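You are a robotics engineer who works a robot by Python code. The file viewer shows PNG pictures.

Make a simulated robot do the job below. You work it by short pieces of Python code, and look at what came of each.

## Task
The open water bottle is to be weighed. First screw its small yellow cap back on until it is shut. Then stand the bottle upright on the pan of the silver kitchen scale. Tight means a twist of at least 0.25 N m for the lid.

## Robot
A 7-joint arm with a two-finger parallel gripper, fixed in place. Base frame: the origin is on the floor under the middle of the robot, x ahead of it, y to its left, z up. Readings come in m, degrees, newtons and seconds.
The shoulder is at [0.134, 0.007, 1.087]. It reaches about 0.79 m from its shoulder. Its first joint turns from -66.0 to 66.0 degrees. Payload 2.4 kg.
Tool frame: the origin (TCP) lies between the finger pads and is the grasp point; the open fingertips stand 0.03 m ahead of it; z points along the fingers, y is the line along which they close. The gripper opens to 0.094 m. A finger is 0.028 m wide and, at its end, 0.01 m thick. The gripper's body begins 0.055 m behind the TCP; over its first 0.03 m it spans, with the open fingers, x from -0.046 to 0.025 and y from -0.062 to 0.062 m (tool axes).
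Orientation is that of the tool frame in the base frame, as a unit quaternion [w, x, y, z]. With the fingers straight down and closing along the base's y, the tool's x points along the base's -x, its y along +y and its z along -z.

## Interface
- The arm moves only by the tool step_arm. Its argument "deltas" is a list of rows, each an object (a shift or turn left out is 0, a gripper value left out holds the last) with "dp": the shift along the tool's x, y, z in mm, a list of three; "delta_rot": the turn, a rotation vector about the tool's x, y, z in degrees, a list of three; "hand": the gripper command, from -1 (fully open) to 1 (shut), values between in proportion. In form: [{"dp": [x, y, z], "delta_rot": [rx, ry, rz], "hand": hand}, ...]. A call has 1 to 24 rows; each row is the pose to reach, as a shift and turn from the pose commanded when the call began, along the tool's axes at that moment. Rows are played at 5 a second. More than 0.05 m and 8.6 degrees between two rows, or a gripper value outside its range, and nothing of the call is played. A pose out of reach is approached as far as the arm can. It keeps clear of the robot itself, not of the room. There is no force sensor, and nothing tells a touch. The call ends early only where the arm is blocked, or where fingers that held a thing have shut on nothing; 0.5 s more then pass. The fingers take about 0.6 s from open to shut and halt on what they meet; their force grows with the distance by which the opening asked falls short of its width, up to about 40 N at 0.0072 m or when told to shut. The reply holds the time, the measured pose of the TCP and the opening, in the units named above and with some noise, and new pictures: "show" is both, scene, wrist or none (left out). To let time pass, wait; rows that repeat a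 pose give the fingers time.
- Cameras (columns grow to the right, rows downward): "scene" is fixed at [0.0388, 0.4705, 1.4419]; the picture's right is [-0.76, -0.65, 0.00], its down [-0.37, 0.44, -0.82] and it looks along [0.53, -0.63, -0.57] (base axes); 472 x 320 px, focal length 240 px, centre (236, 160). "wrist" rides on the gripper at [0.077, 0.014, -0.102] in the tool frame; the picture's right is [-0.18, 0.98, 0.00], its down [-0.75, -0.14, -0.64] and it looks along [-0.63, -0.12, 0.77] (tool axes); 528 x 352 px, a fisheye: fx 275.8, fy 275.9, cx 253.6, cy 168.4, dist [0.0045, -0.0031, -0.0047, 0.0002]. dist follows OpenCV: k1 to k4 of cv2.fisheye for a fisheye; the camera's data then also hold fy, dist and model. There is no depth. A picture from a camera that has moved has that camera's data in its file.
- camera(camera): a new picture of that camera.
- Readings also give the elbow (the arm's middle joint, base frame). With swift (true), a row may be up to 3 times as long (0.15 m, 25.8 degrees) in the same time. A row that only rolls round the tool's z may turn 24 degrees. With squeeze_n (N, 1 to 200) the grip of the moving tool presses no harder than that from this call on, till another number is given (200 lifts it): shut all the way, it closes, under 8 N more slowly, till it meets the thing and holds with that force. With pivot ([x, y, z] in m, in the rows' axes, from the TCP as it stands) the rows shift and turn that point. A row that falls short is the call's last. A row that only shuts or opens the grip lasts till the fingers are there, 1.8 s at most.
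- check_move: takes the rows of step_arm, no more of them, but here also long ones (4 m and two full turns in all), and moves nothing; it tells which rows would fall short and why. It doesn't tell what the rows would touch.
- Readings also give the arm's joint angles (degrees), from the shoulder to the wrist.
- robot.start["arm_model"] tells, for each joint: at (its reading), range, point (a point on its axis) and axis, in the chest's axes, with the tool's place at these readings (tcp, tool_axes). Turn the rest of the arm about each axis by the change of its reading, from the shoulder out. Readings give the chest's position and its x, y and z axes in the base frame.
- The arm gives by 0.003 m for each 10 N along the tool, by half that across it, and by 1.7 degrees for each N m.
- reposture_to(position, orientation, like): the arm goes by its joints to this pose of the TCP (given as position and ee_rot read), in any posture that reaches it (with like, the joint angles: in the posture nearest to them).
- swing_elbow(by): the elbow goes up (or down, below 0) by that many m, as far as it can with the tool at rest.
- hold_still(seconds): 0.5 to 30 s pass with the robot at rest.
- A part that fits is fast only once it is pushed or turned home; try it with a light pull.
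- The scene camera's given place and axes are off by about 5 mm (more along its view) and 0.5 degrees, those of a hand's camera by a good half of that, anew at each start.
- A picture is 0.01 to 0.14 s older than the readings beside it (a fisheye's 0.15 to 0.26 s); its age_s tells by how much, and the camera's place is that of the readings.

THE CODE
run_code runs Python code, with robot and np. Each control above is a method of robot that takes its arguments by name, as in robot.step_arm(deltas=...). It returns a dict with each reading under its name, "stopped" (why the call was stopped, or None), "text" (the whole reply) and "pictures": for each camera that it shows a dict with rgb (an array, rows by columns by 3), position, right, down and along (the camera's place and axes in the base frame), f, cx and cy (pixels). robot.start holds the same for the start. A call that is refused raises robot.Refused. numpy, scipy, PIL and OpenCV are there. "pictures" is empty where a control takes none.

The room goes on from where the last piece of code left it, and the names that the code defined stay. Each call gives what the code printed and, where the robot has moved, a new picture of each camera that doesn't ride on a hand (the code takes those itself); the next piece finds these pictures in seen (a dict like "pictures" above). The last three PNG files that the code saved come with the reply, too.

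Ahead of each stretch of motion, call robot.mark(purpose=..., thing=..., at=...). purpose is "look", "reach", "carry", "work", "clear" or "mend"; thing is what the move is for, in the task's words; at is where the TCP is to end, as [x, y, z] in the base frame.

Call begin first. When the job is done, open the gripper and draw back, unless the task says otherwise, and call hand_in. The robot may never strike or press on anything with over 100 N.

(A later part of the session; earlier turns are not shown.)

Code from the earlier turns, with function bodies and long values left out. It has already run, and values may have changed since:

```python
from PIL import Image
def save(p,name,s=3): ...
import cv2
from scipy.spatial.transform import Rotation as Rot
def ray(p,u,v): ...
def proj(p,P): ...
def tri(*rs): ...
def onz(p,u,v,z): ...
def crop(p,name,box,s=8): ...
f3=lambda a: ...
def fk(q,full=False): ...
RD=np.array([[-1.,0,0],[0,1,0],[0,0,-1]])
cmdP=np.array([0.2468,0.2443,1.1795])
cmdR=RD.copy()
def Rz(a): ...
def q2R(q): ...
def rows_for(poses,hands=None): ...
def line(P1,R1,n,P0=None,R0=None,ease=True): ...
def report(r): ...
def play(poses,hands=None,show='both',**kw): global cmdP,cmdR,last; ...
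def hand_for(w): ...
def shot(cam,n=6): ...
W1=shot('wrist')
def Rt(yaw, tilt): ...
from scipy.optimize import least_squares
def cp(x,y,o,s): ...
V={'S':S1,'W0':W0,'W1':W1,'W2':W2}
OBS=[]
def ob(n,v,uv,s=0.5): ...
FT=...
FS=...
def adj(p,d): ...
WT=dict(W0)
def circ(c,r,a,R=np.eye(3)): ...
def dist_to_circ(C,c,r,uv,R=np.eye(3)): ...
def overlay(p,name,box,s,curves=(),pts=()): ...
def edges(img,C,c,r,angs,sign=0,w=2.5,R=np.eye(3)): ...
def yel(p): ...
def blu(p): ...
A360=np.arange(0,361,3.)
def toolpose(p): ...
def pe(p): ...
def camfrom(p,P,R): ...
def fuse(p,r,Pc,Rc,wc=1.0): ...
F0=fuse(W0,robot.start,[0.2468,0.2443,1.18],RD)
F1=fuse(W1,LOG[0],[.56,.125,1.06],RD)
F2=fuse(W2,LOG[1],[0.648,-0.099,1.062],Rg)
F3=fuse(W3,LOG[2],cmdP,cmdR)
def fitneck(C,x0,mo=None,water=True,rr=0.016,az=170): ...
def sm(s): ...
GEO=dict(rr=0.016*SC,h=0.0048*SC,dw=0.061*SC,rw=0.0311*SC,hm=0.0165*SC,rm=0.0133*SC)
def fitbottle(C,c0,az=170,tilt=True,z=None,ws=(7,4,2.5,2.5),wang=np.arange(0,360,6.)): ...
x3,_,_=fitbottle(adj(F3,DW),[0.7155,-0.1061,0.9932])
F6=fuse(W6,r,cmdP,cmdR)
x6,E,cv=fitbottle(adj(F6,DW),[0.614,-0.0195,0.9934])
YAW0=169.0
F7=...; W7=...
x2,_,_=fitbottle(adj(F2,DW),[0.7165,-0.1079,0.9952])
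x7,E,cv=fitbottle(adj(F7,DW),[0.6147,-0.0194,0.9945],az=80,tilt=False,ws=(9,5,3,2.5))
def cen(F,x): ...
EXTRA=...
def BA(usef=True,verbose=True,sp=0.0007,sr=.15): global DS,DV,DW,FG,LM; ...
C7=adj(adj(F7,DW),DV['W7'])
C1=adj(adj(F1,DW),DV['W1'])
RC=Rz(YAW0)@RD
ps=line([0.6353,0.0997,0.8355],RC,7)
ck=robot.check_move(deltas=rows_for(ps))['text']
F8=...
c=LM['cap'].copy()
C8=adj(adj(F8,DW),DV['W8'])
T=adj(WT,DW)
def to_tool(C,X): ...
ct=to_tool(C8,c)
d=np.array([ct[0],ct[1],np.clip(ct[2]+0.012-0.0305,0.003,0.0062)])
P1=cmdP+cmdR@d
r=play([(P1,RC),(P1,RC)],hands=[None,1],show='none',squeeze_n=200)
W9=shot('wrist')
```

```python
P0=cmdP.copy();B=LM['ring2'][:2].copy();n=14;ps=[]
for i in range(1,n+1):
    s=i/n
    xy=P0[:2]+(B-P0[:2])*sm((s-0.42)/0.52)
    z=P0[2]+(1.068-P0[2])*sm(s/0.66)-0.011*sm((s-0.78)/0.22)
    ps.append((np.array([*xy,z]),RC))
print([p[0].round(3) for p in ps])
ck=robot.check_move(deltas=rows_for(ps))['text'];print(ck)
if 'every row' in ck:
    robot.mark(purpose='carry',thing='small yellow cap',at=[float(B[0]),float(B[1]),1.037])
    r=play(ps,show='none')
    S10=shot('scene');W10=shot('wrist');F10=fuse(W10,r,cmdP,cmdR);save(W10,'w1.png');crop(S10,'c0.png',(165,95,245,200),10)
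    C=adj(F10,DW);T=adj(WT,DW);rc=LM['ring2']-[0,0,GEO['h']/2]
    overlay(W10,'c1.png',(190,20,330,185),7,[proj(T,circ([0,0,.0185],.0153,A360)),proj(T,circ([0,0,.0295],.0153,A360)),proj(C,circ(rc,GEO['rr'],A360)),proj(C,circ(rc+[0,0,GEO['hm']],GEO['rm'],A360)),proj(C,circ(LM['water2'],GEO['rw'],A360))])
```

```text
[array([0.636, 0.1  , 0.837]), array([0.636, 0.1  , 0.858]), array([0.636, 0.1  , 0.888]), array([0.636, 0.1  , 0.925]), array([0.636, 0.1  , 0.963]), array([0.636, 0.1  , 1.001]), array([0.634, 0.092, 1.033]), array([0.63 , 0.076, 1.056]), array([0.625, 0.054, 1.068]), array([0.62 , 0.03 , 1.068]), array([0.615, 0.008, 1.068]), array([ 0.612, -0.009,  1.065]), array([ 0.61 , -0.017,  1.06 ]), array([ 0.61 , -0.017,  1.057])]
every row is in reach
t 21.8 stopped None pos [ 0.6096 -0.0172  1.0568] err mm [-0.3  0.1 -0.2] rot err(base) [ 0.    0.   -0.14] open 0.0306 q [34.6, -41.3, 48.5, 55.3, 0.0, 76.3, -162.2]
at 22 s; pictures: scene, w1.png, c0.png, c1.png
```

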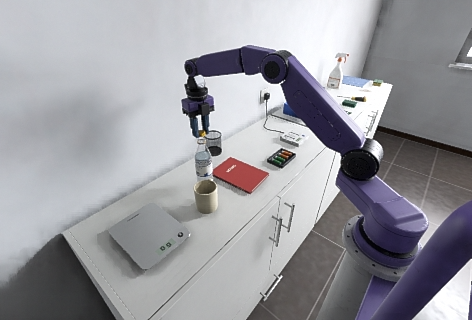

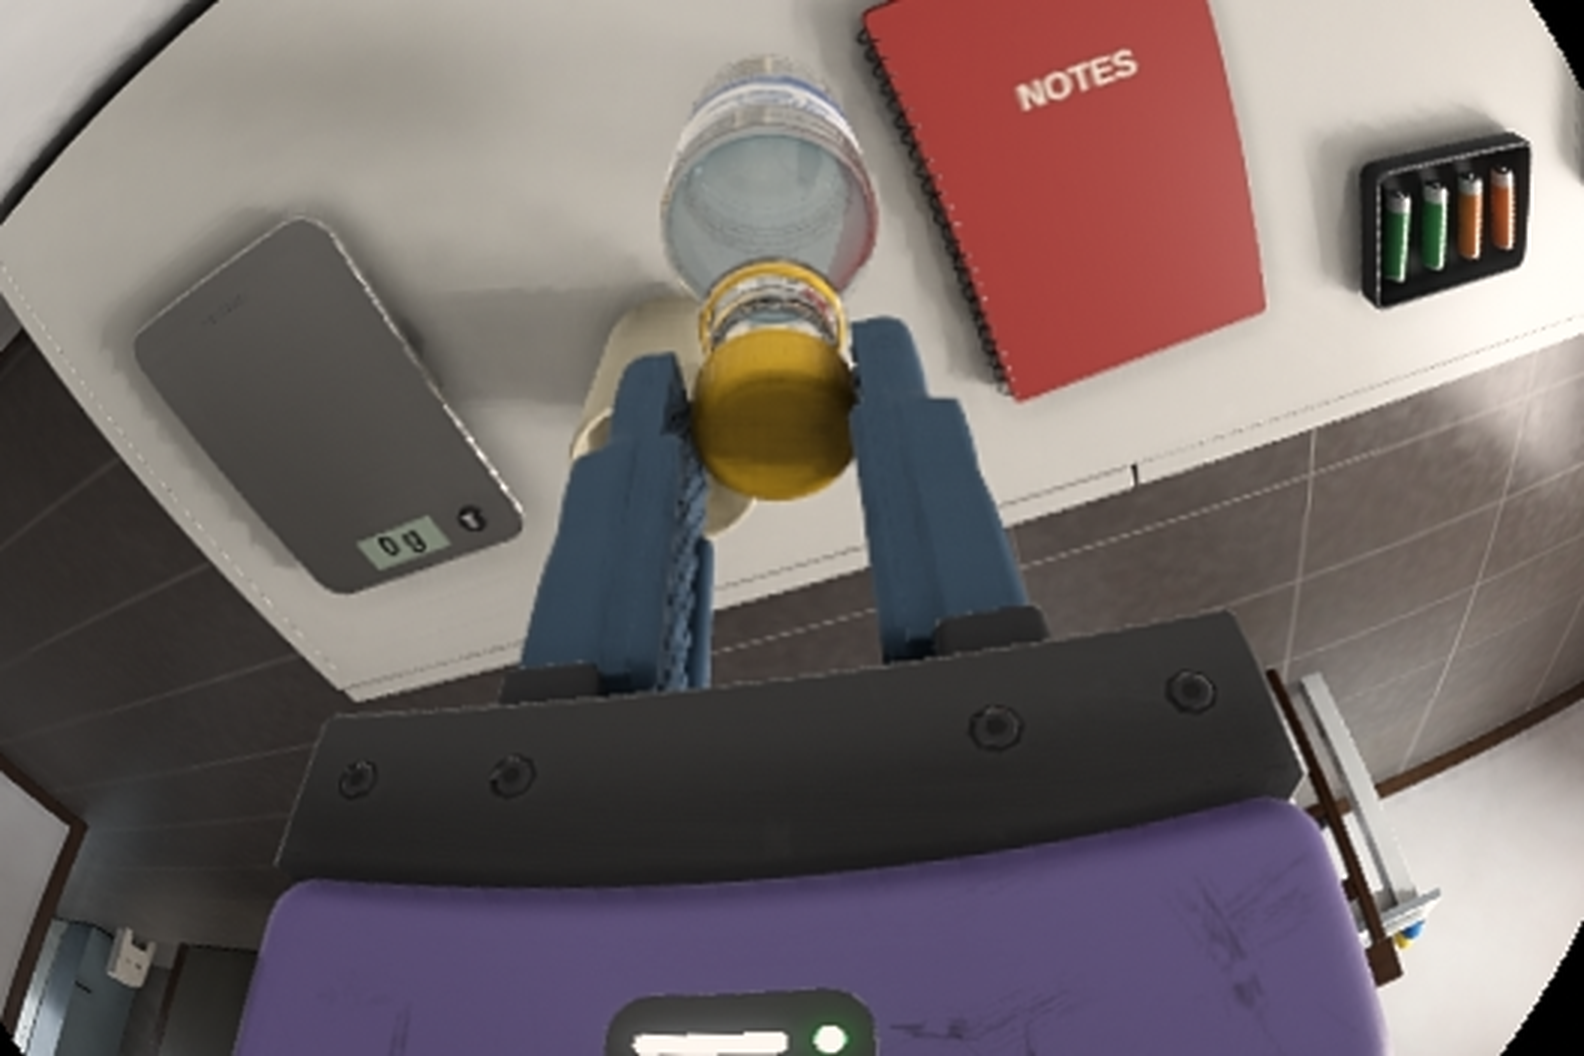

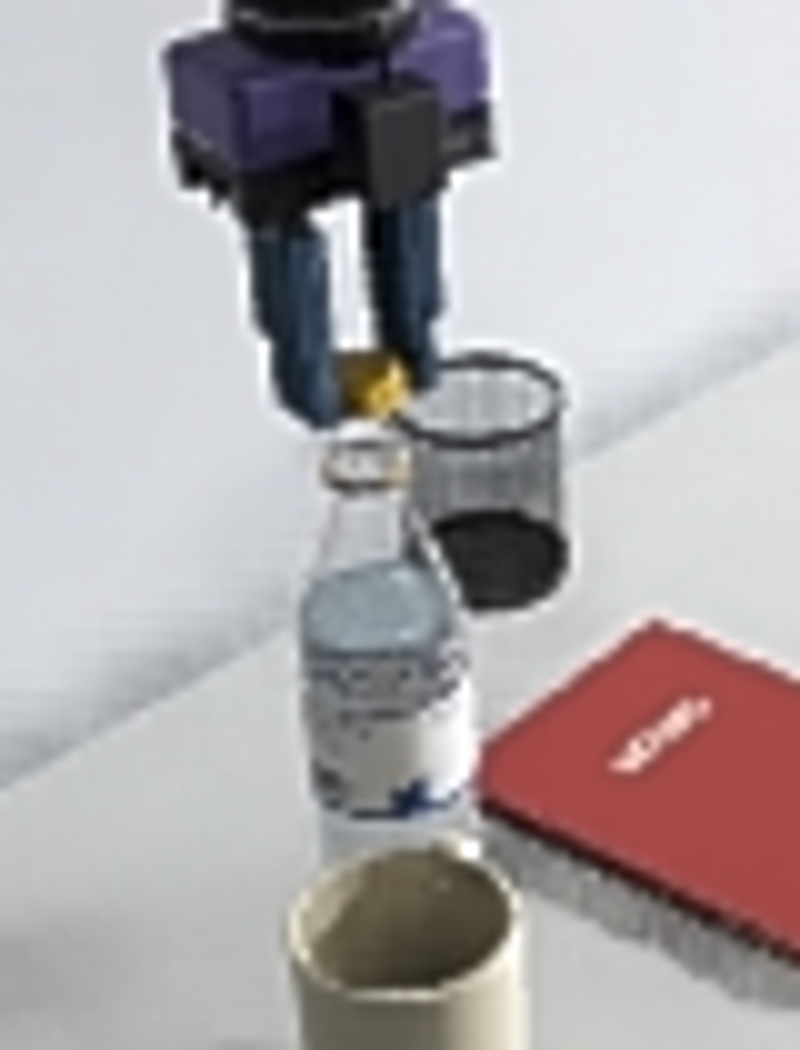

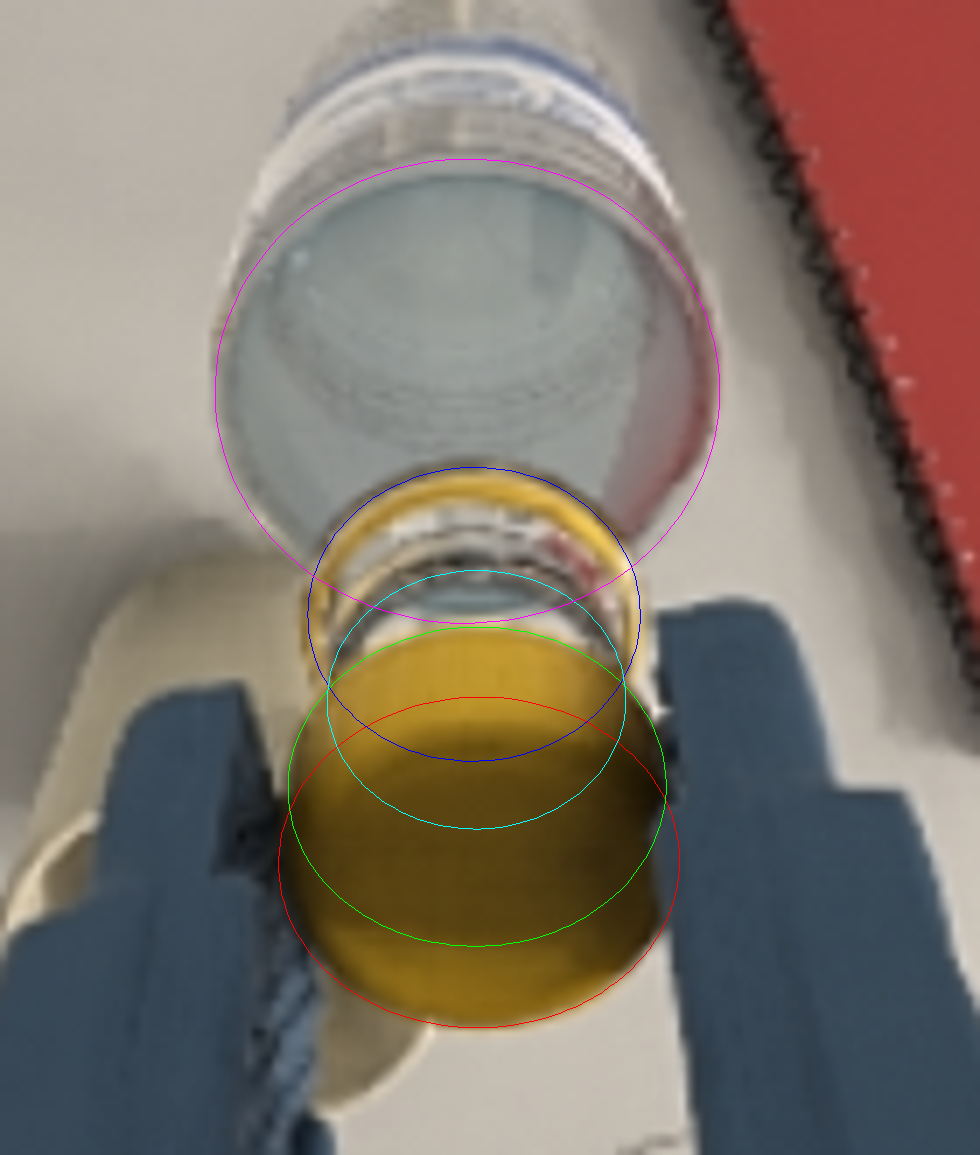

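```python
C=adj(F10,DW)
def fitc(img,C,c0,r0,angs,sign,ws=(4,2.5,2),fixr=False):
    x=np.array([c0[0],c0[1],r0])
    for w in ws:
        E=edges(img,C,[x[0],x[1],c0[2]],x[2],angs,sign,w)
        s=least_squares(lambda x:np.r_[dist_to_circ(C,[x[0],x[1],c0[2]],x[2],E),(x[2]-r0)*(1e5 if fixr else 0)],x,x_scale=.001,loss='soft_l1',f_scale=.4);x=s.x
    return np.array([x[0],x[1],c0[2]]),x[2],E,np.sqrt(np.mean(s.fun**2))
# radii from the earlier close views under the new calibration
for v,F,n in(('W3',F3,''),('W6',F6,'2')):
    Cv=adj(adj(F,DW),DV[v])
    print(v,[np.round(a,4) for a in fitc(yel(Cv),Cv,LM['ring'+n]-[0,0,.0023],.0155,np.arange(90,250,4.),-1)[:2]],[np.round(a,4) for a in fitc(blu(Cv),Cv,LM['water'+n],.03,np.arange(0,360,5.),-1)[:2]])
a=fitc(yel(C),C,rc,.0154,np.arange(-95,95,4.),-1);print('ring',a[0].round(4),a[1],a[3],'tool',to_tool(C,a[0]).round(4))
b=fitc(blu(C),C,LM['water2'],.0295,np.arange(-30,125,4.),-1);print('water',b[0].round(4),b[1],b[3],'tool',to_tool(C,b[0]).round(4))
b2=fitc(blu(C),C,LM['water2'],.0297,np.arange(-30,125,4.),-1,fixr=True);print('water',b2[0].round(4),b2[3],'tool',to_tool(C,b2[0]).round(4))
overlay(W10,'c1.png',(215,35,300,130),12,[proj(C,circ(a[0],a[1],A360)),proj(C,circ(b[0],b[1],A360))],[a[2],b[2]])
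crop(W10,'c2.png',(225,80,295,130),18)
```

```text
W3 [array([ 0.7099, -0.1052,  0.9967]), np.float64(0.0152)] [array([ 0.7101, -0.105 ,  0.9384]), np.float64(0.0296)]
W6 [array([ 0.6102, -0.0174,  0.9967]), np.float64(0.0153)] [array([ 0.6099, -0.0172,  0.9384]), np.float64(0.0296)]
ring [ 0.6087 -0.0168  0.9967] 0.016238466545499108 0.17564567170545756 tool [-0.0013 -0.0001  0.0606]
water [ 0.6101 -0.0169  0.9384] 0.02911837250225325 0.34586149073182393 tool [ 1.000e-04 -2.000e-04  1.188e-01]
water [ 0.6095 -0.0173  0.9384] 0.421266265386229 tool [-0.0004  0.0002  0.1188]
at 22 s; pictures: c1.png, c2.png
```

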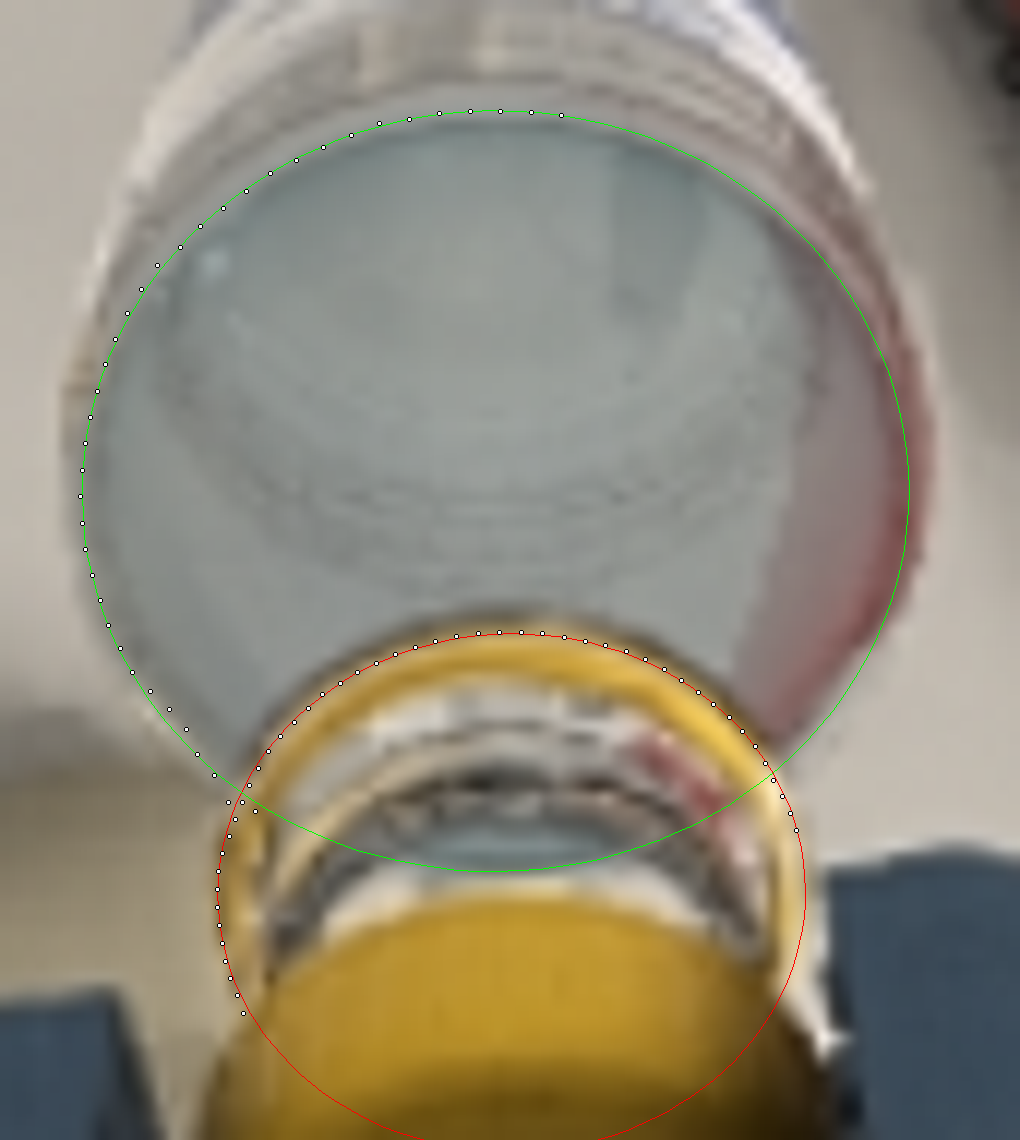

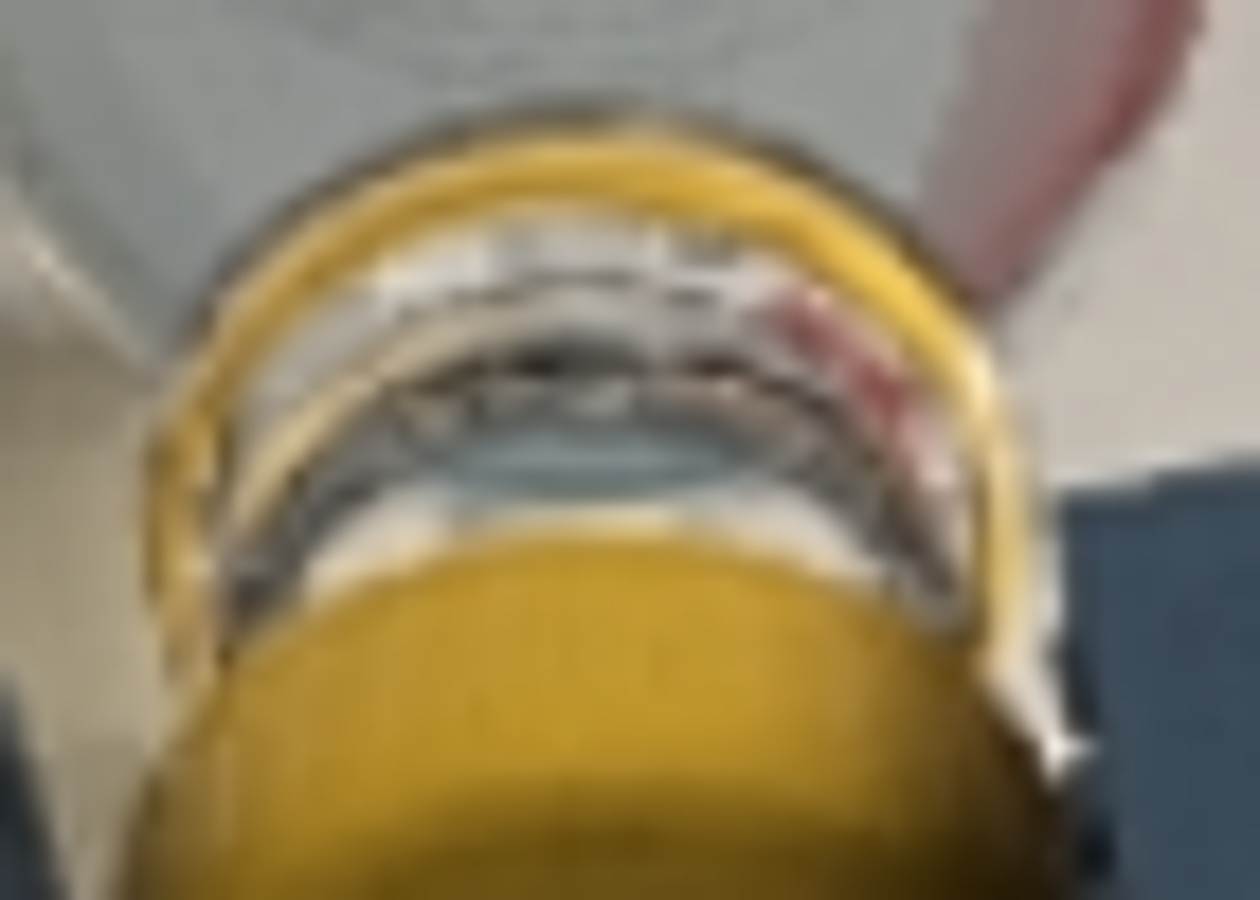

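```python
B=np.array([0.6097,-0.0172]);YAW=175.0
ps=line([B[0],B[1],1.0335],Rz(YAW)@RD,5)
ck=robot.check_move(deltas=rows_for(ps))['text'];print(ck)
ST=[]
def look(r,tag):
    S=shot('scene');W=shot('wrist');F=fuse(W,r,cmdP,cmdR,wc=1e-6);P,R=toolpose(F)
    Pk,Rk=fk(r['joint angles']);Pc,Rc=toolpose(W)
    print(tag,'fused',P.round(4),'err',((P-cmdP)*1000).round(1),Rot.from_matrix(R@cmdR.T).as_rotvec(degrees=True).round(2),'| fk',((Pk-cmdP)*1000).round(1),Rot.from_matrix(Rk@cmdR.T).as_rotvec(degrees=True).round(2),'| cam',((Pc-cmdP)*1000).round(1),Rot.from_matrix(Rc@cmdR.T).as_rotvec(degrees=True).round(2))
    ST.append(dict(S=S,W=W,F=F,r=r,P=cmdP.copy(),R=cmdR.copy(),yaw=YAW,tag=tag));T=adj(WT,DW)
    crop(S,'c0.png',(170,110,240,195),12);save(W,'w1.png',2)
    overlay(W,'c1.png',(190,20,330,185),7,[proj(T,circ([0,0,.0185],.0153,A360)),proj(T,circ([0,0,.0295],.0153,A360))])
if 'every row' in ck:
    robot.mark(purpose='carry',thing='small yellow cap',at=[float(B[0]),float(B[1]),1.0335])
    r=play(ps,show='none');look(r,'set')
```

```text
every row is in reach
t 23.1 stopped None pos [ 0.6098 -0.0176  1.0362] err mm [ 0.1 -0.4  2.7] rot err(base) [ 0.23 -0.01 -0.16] open 0.0306 q [35.6, -42.4, 49.9, 57.1, 0.1, 73.0, -168.0]
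set fused [ 0.6101 -0.0175  1.0368] err [ 0.4 -0.3  3.3] [ 0.1   0.05 -0.22] | fk [ 0.2 -0.8  3. ] [ 0.09  0.02 -0.24] | cam [0.9 0.2 4.1] [-0.01  0.16 -0.25]
at 23 s; pictures: scene, c0.png, w1.png, c1.png
```

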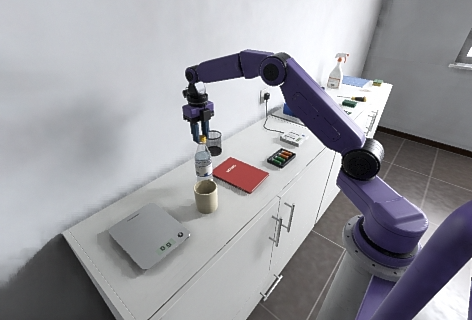

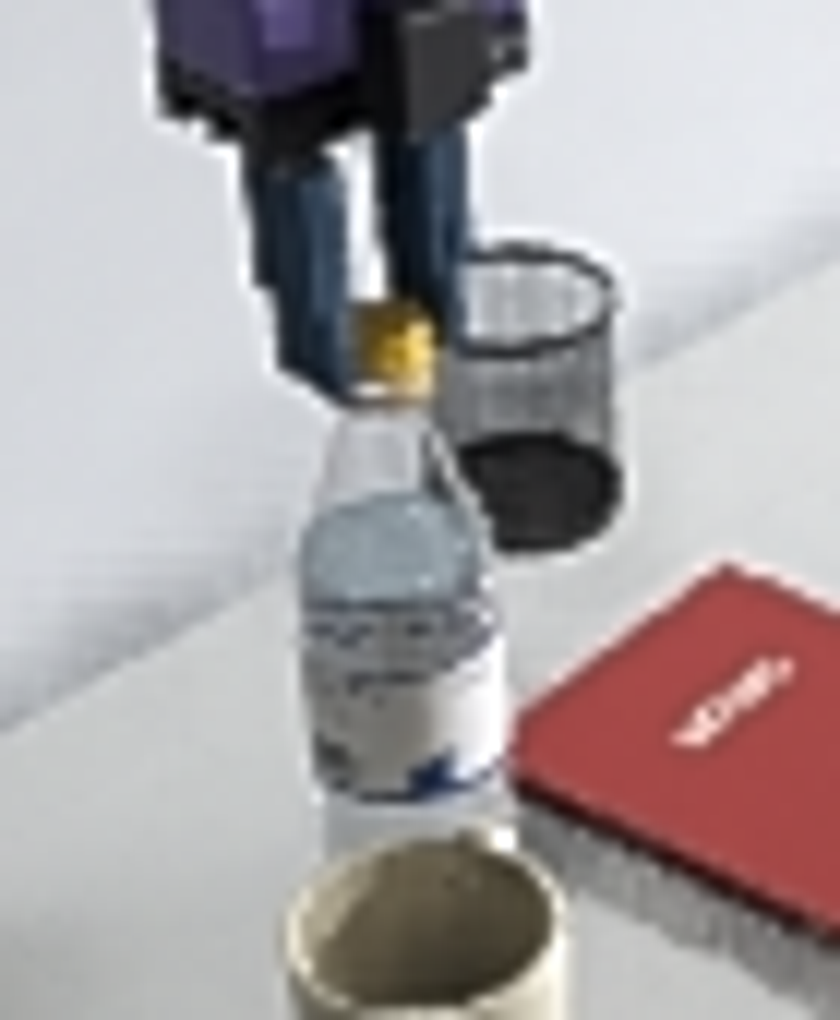

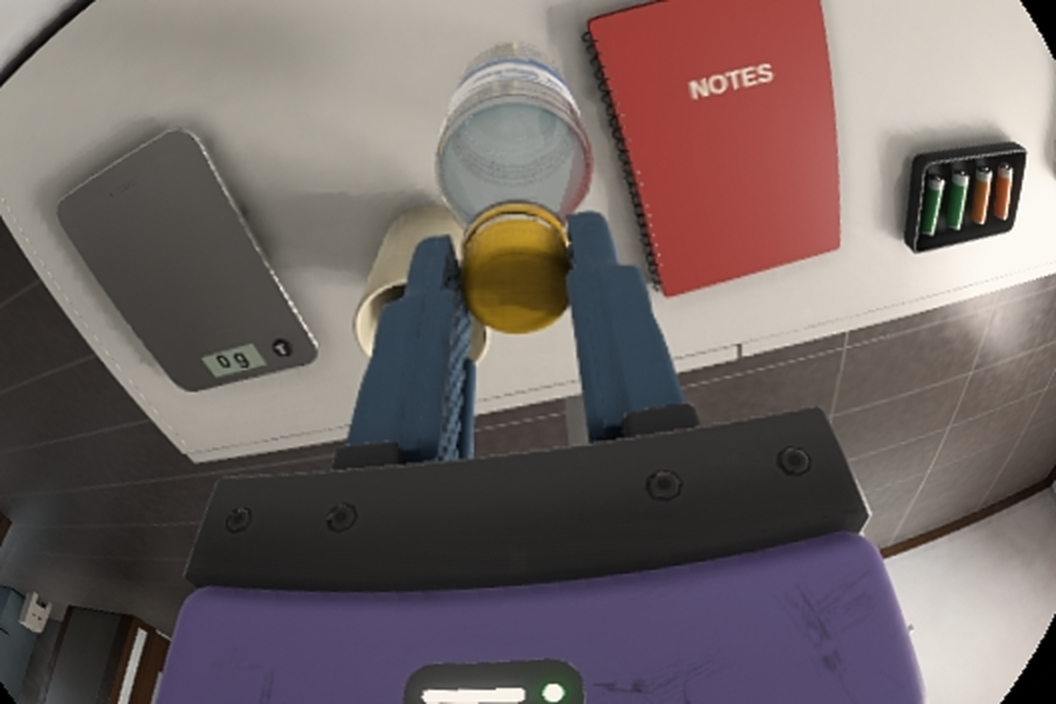

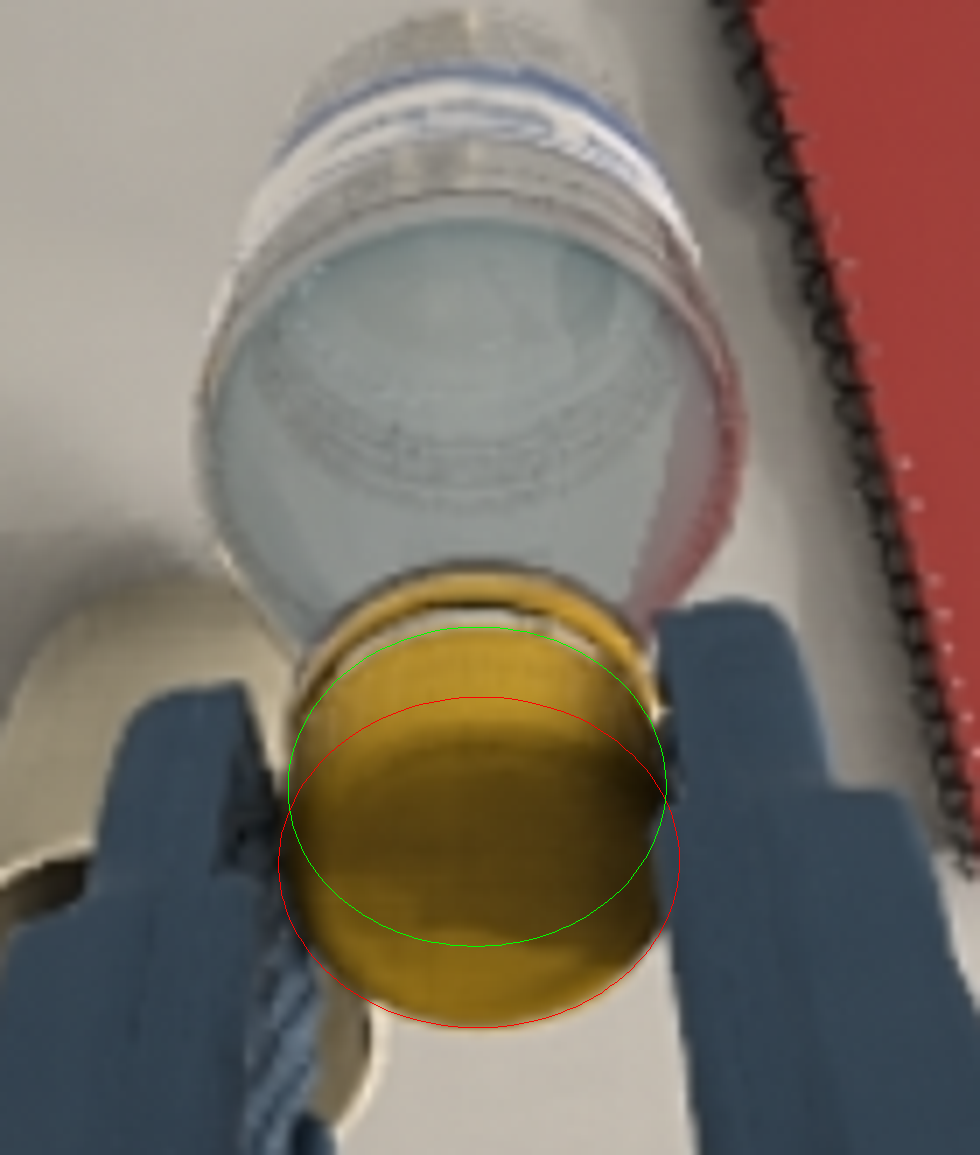

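```python
def turn(dyaw,dz,n,hands=None,**kw):
    global YAW
    ps=[(cmdP+np.array([0,0,dz*i/n]),Rz(YAW+dyaw*i/n)@RD) for i in range(1,n+1)]
    ck=robot.check_move(deltas=rows_for(ps))['text']
    assert 'every row' in ck,ck
    r=play(ps,hands=hands,show='none',**kw);YAW+=dyaw;return r
robot.mark(purpose='work',thing='small yellow cap',at=[float(B[0]),float(B[1]),1.033])
try:
    r=turn(-168,-0.0014,8);look(r,'t1')
except robot.Refused as e: print('refused',e)
```

```text
t 25.2 stopped None pos [ 0.6094 -0.0171  1.0346] err mm [-0.3  0.1  2.5] rot err(base) [ 0.01 -0.11  0.11] open 0.0306 q [23.2, -27.3, 45.7, 65.4, 0.1, 68.8, -3.0]
t1 fused [ 0.6091 -0.0172  1.0352] err [-0.6 -0.   3.1] [ 0.05 -0.13  0.06] | fk [-0.3 -0.4  2.8] [ 0.1  -0.09  0.06] | cam [-1.1  0.2  4.1] [ 0.04 -0.18  0.02]
at 25 s; pictures: scene, c0.png, w1.png, c1.png
```

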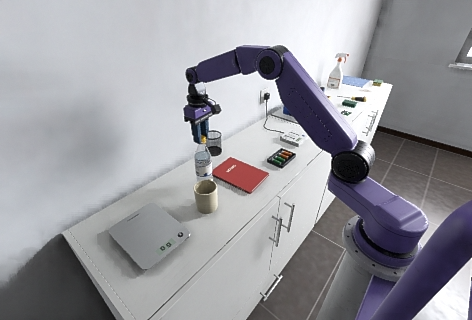

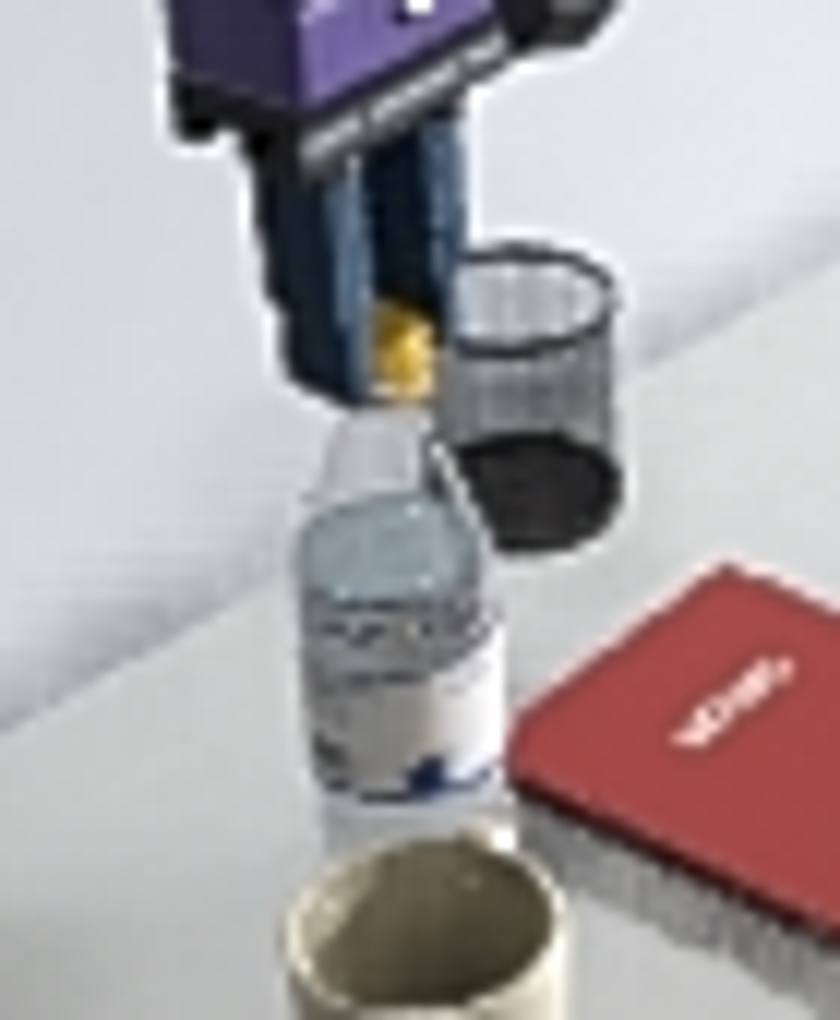

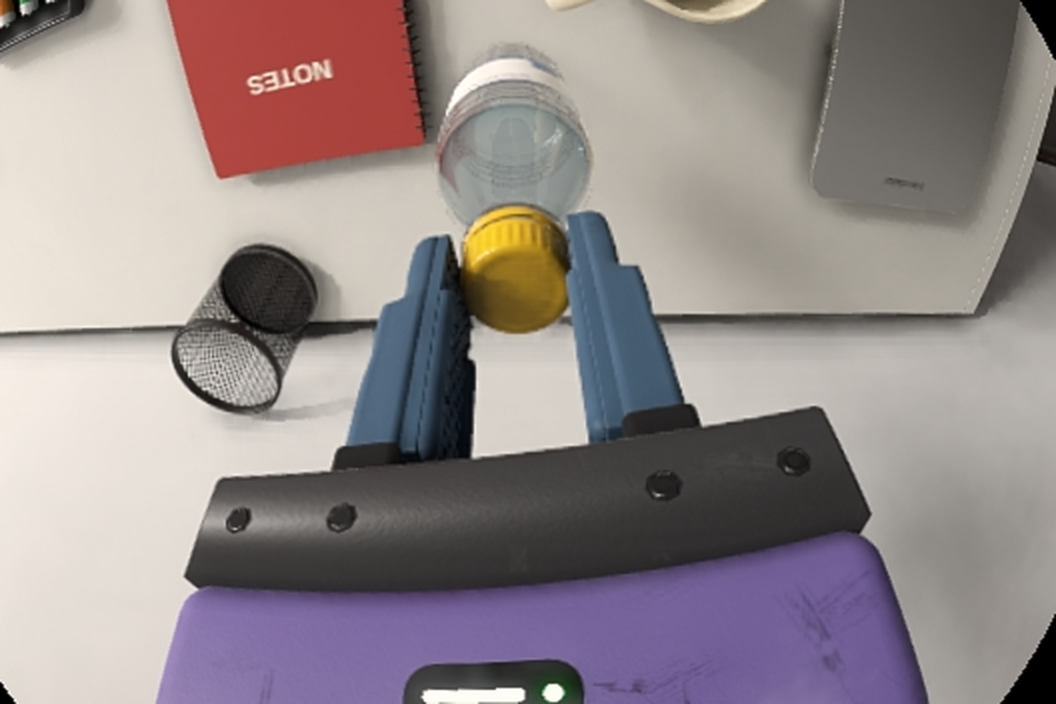

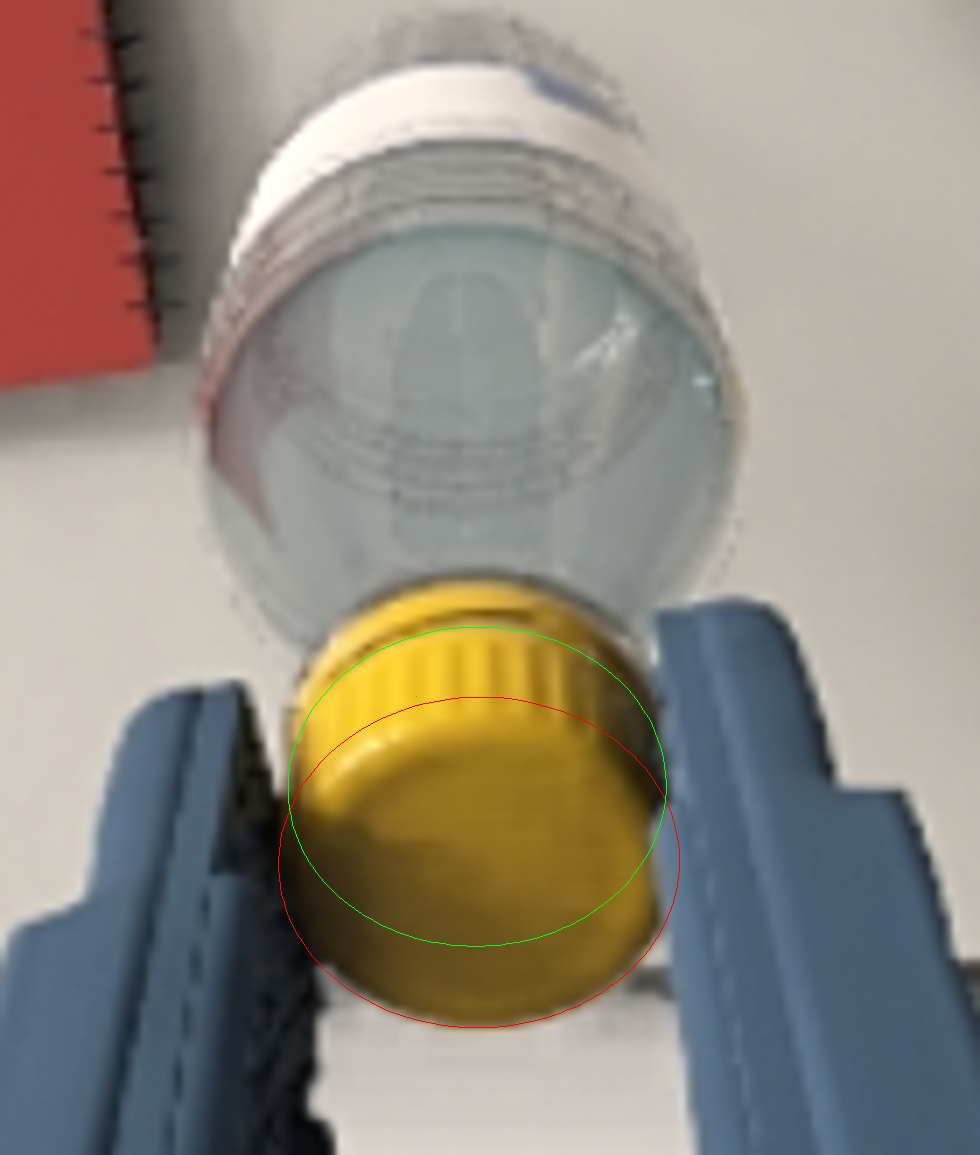

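```python
robot.mark(purpose='work',thing='small yellow cap',at=[float(B[0]),float(B[1]),1.033])
r=turn(-168,-0.0018,8);look(r,'t2')
```

```text
t 27.1 stopped None pos [ 0.6089 -0.0171  1.0338] err mm [-0.8  0.1  3.5] rot err(base) [ 0.24 -0.08  0.34] open 0.0306 q [7.4, -7.3, 43.5, 69.8, 0.2, 66.8, 160.5]
t2 fused [ 0.6098 -0.0172  1.0339] err [0.1 0.  3.6] [0.21 0.01 0.34] | fk [-0.2 -0.4  3.2] [0.18 0.1  0.31] | cam [1.3 0.3 4. ] [0.19 0.   0.36]
at 27 s; pictures: scene, c0.png, w1.png, c1.png
```

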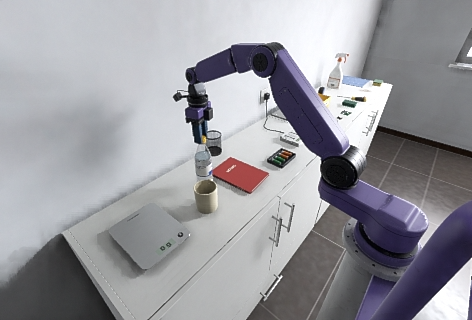

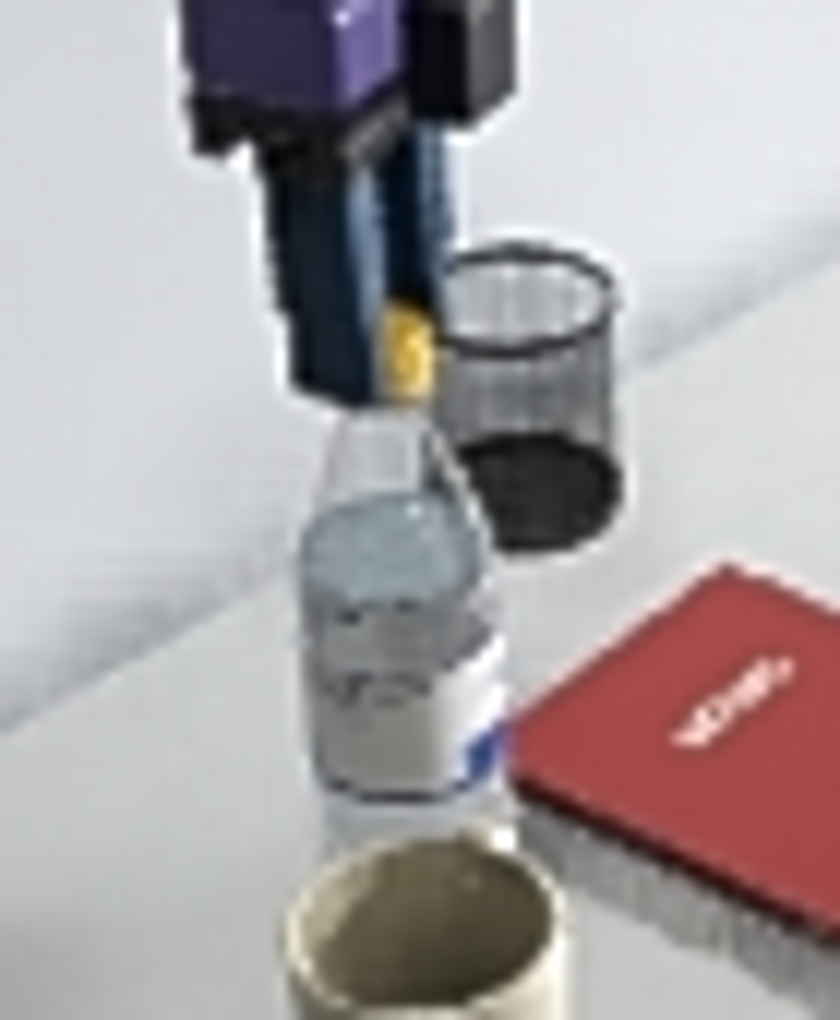

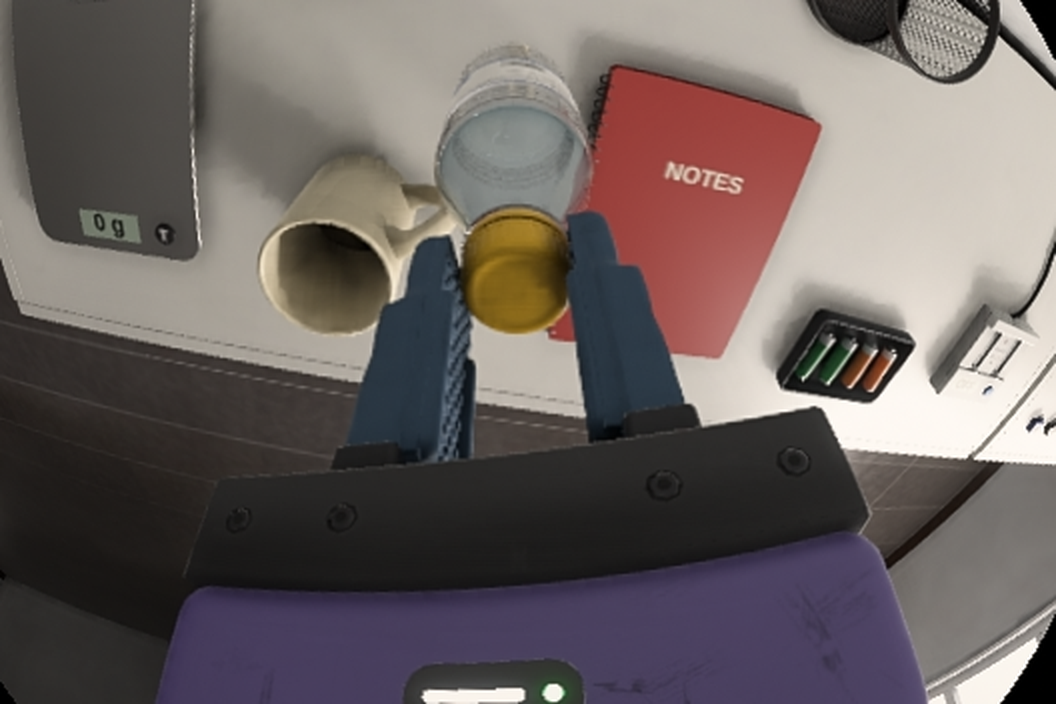

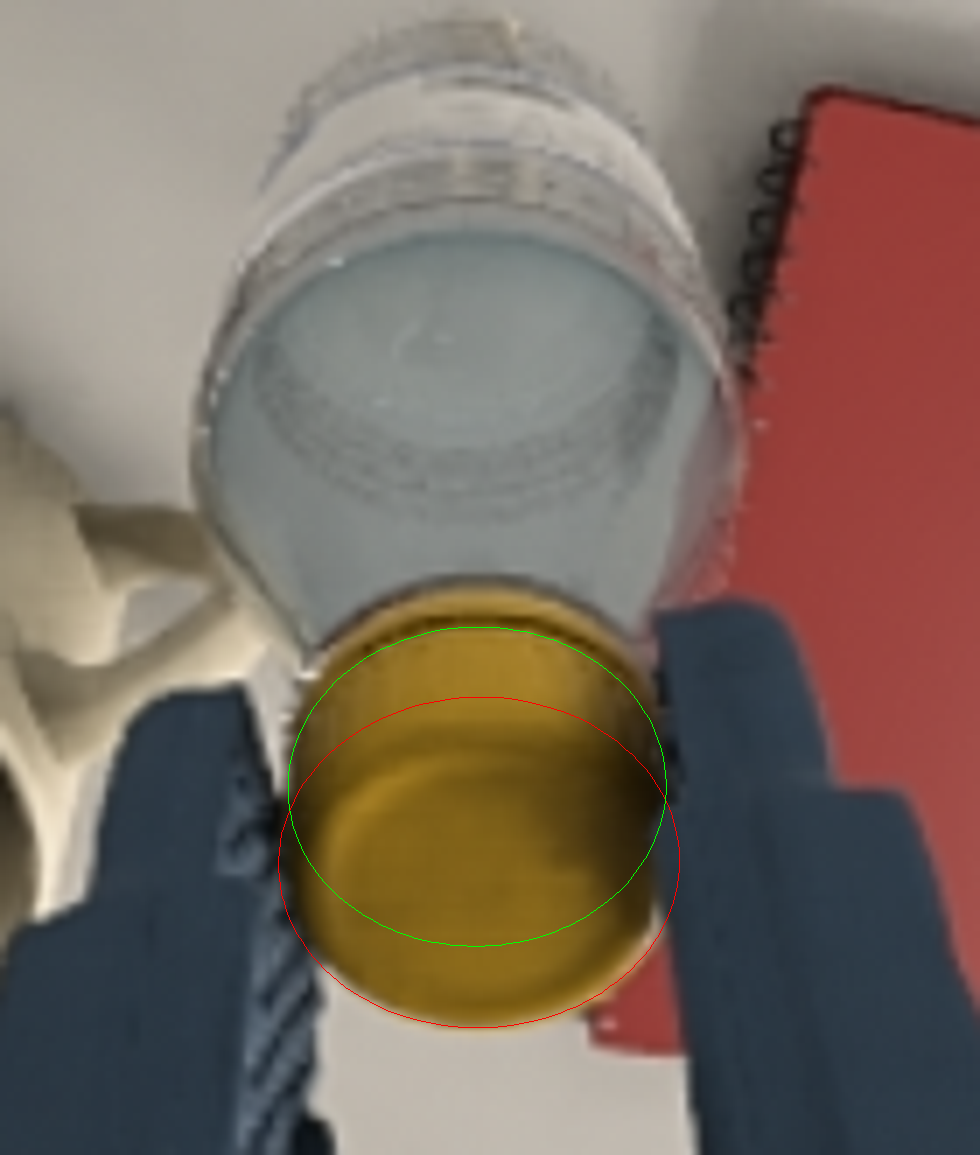

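```python
for d in (10,15,20,25,30,40):
    ps=[(cmdP+[0,0,-0.007],Rz(YAW-d*i/5)@RD) for i in range(1,6)]
    print(d,robot.check_move(deltas=rows_for(ps))['text'][:200])
def unwrap(C,cxy,rad=0.0312,z0=0.835,z1=0.905):
    az=np.arange(-180,180,.5);zs=np.linspace(z1,z0,110)
    A,Z=np.meshgrid(np.radians(az),zs);X=np.stack([cxy[0]+rad*np.cos(A),cxy[1]+rad*np.sin(A),Z],-1).reshape(-1,3)
    uv=proj(C,X).reshape(len(zs),len(az),2).astype(np.float32)
    im=cv2.remap(C['rgb'],uv[...,0],uv[...,1],cv2.INTER_CUBIC)
    vis=((C['position'][0]-X[:,0])*np.cos(A).ravel()+(C['position'][1]-X[:,1])*np.sin(A).ravel()).reshape(A.shape)>0
    return im*vis[...,None].astype(np.uint8)
ims=[unwrap(adj(F2,DW),LM['ring']),unwrap(adj(F1,DW),LM['ring']),unwrap(adj(F7,DW),B)]+[unwrap(adj(s['F'],DW),B) for s in ST]+[unwrap(adj(s['S'],DS),B) for s in ST[1:]]
Image.fromarray(np.vstack(ims)).resize((1440,110*len(ims))).save('u.png')
```

```text
10 every row is in reach
15 every row is in reach
20 every row is in reach
25 every row is in reach
30 would fall short: row 5 (row 5: joint 7 at its end (1 is at the shoulder); short by 0.0 m and 5.0 degrees; another posture of the arm reaches the last pose)
40 would fall short: row 4, 5 (row 4: joint 7 at its end (1 is at the shoulder); short by 0.0 m and 8.0 degrees; another posture of the arm reaches the last pose)
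at 27 s; pictures: scene, u.png
```

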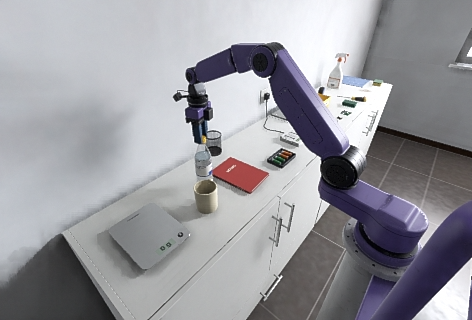

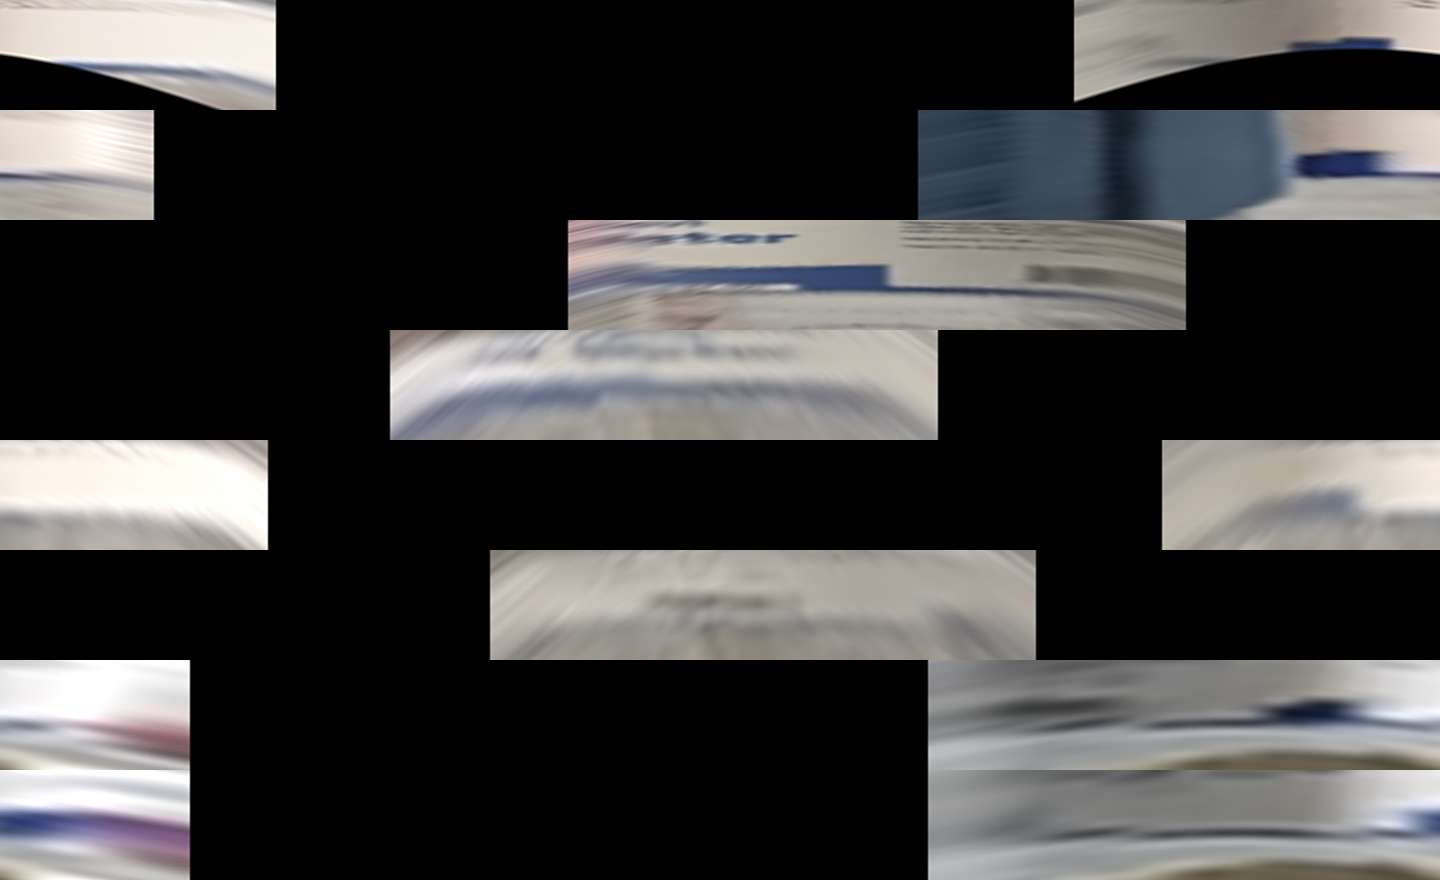

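```python
Pn=np.array([B[0],B[1],1.0340])
ps=[(Pn,Rz(YAW)@RD)]*2+[(Pn,Rz(YAW+22*i)@RD) for i in range(1,9)];ps.append(ps[-1])
hs=[None,hand_for(0.044)]+[None]*8+[1]
ck=robot.check_move(deltas=rows_for(ps))['text'];print(ck);assert 'every row' in ck
robot.mark(purpose='work',thing='small yellow cap',at=[float(x) for x in Pn])
r=play(ps,hands=hs,show='none');YAW+=176;look(r,'regrip')
```

```text
every row is in reach
t 31.0 stopped None pos [ 0.6084 -0.0166  1.0335] err mm [-1.3  0.6 -0.5] rot err(base) [-0.11 -0.01  0.17] open 0.0306 q [23.2, -27.5, 45.8, 65.4, -0.1, 68.8, -10.9]
regrip fused [ 0.6092 -0.0167  1.0338] err [-0.5  0.5 -0.2] [-0.12 -0.03  0.19] | fk [-0.5  0.6  0. ] [-0.1  -0.    0.23] | cam [ 0.4  0.2 -0.2] [-0.14 -0.06  0.18]
at 31 s; pictures: scene, c0.png, w1.png, c1.png
```

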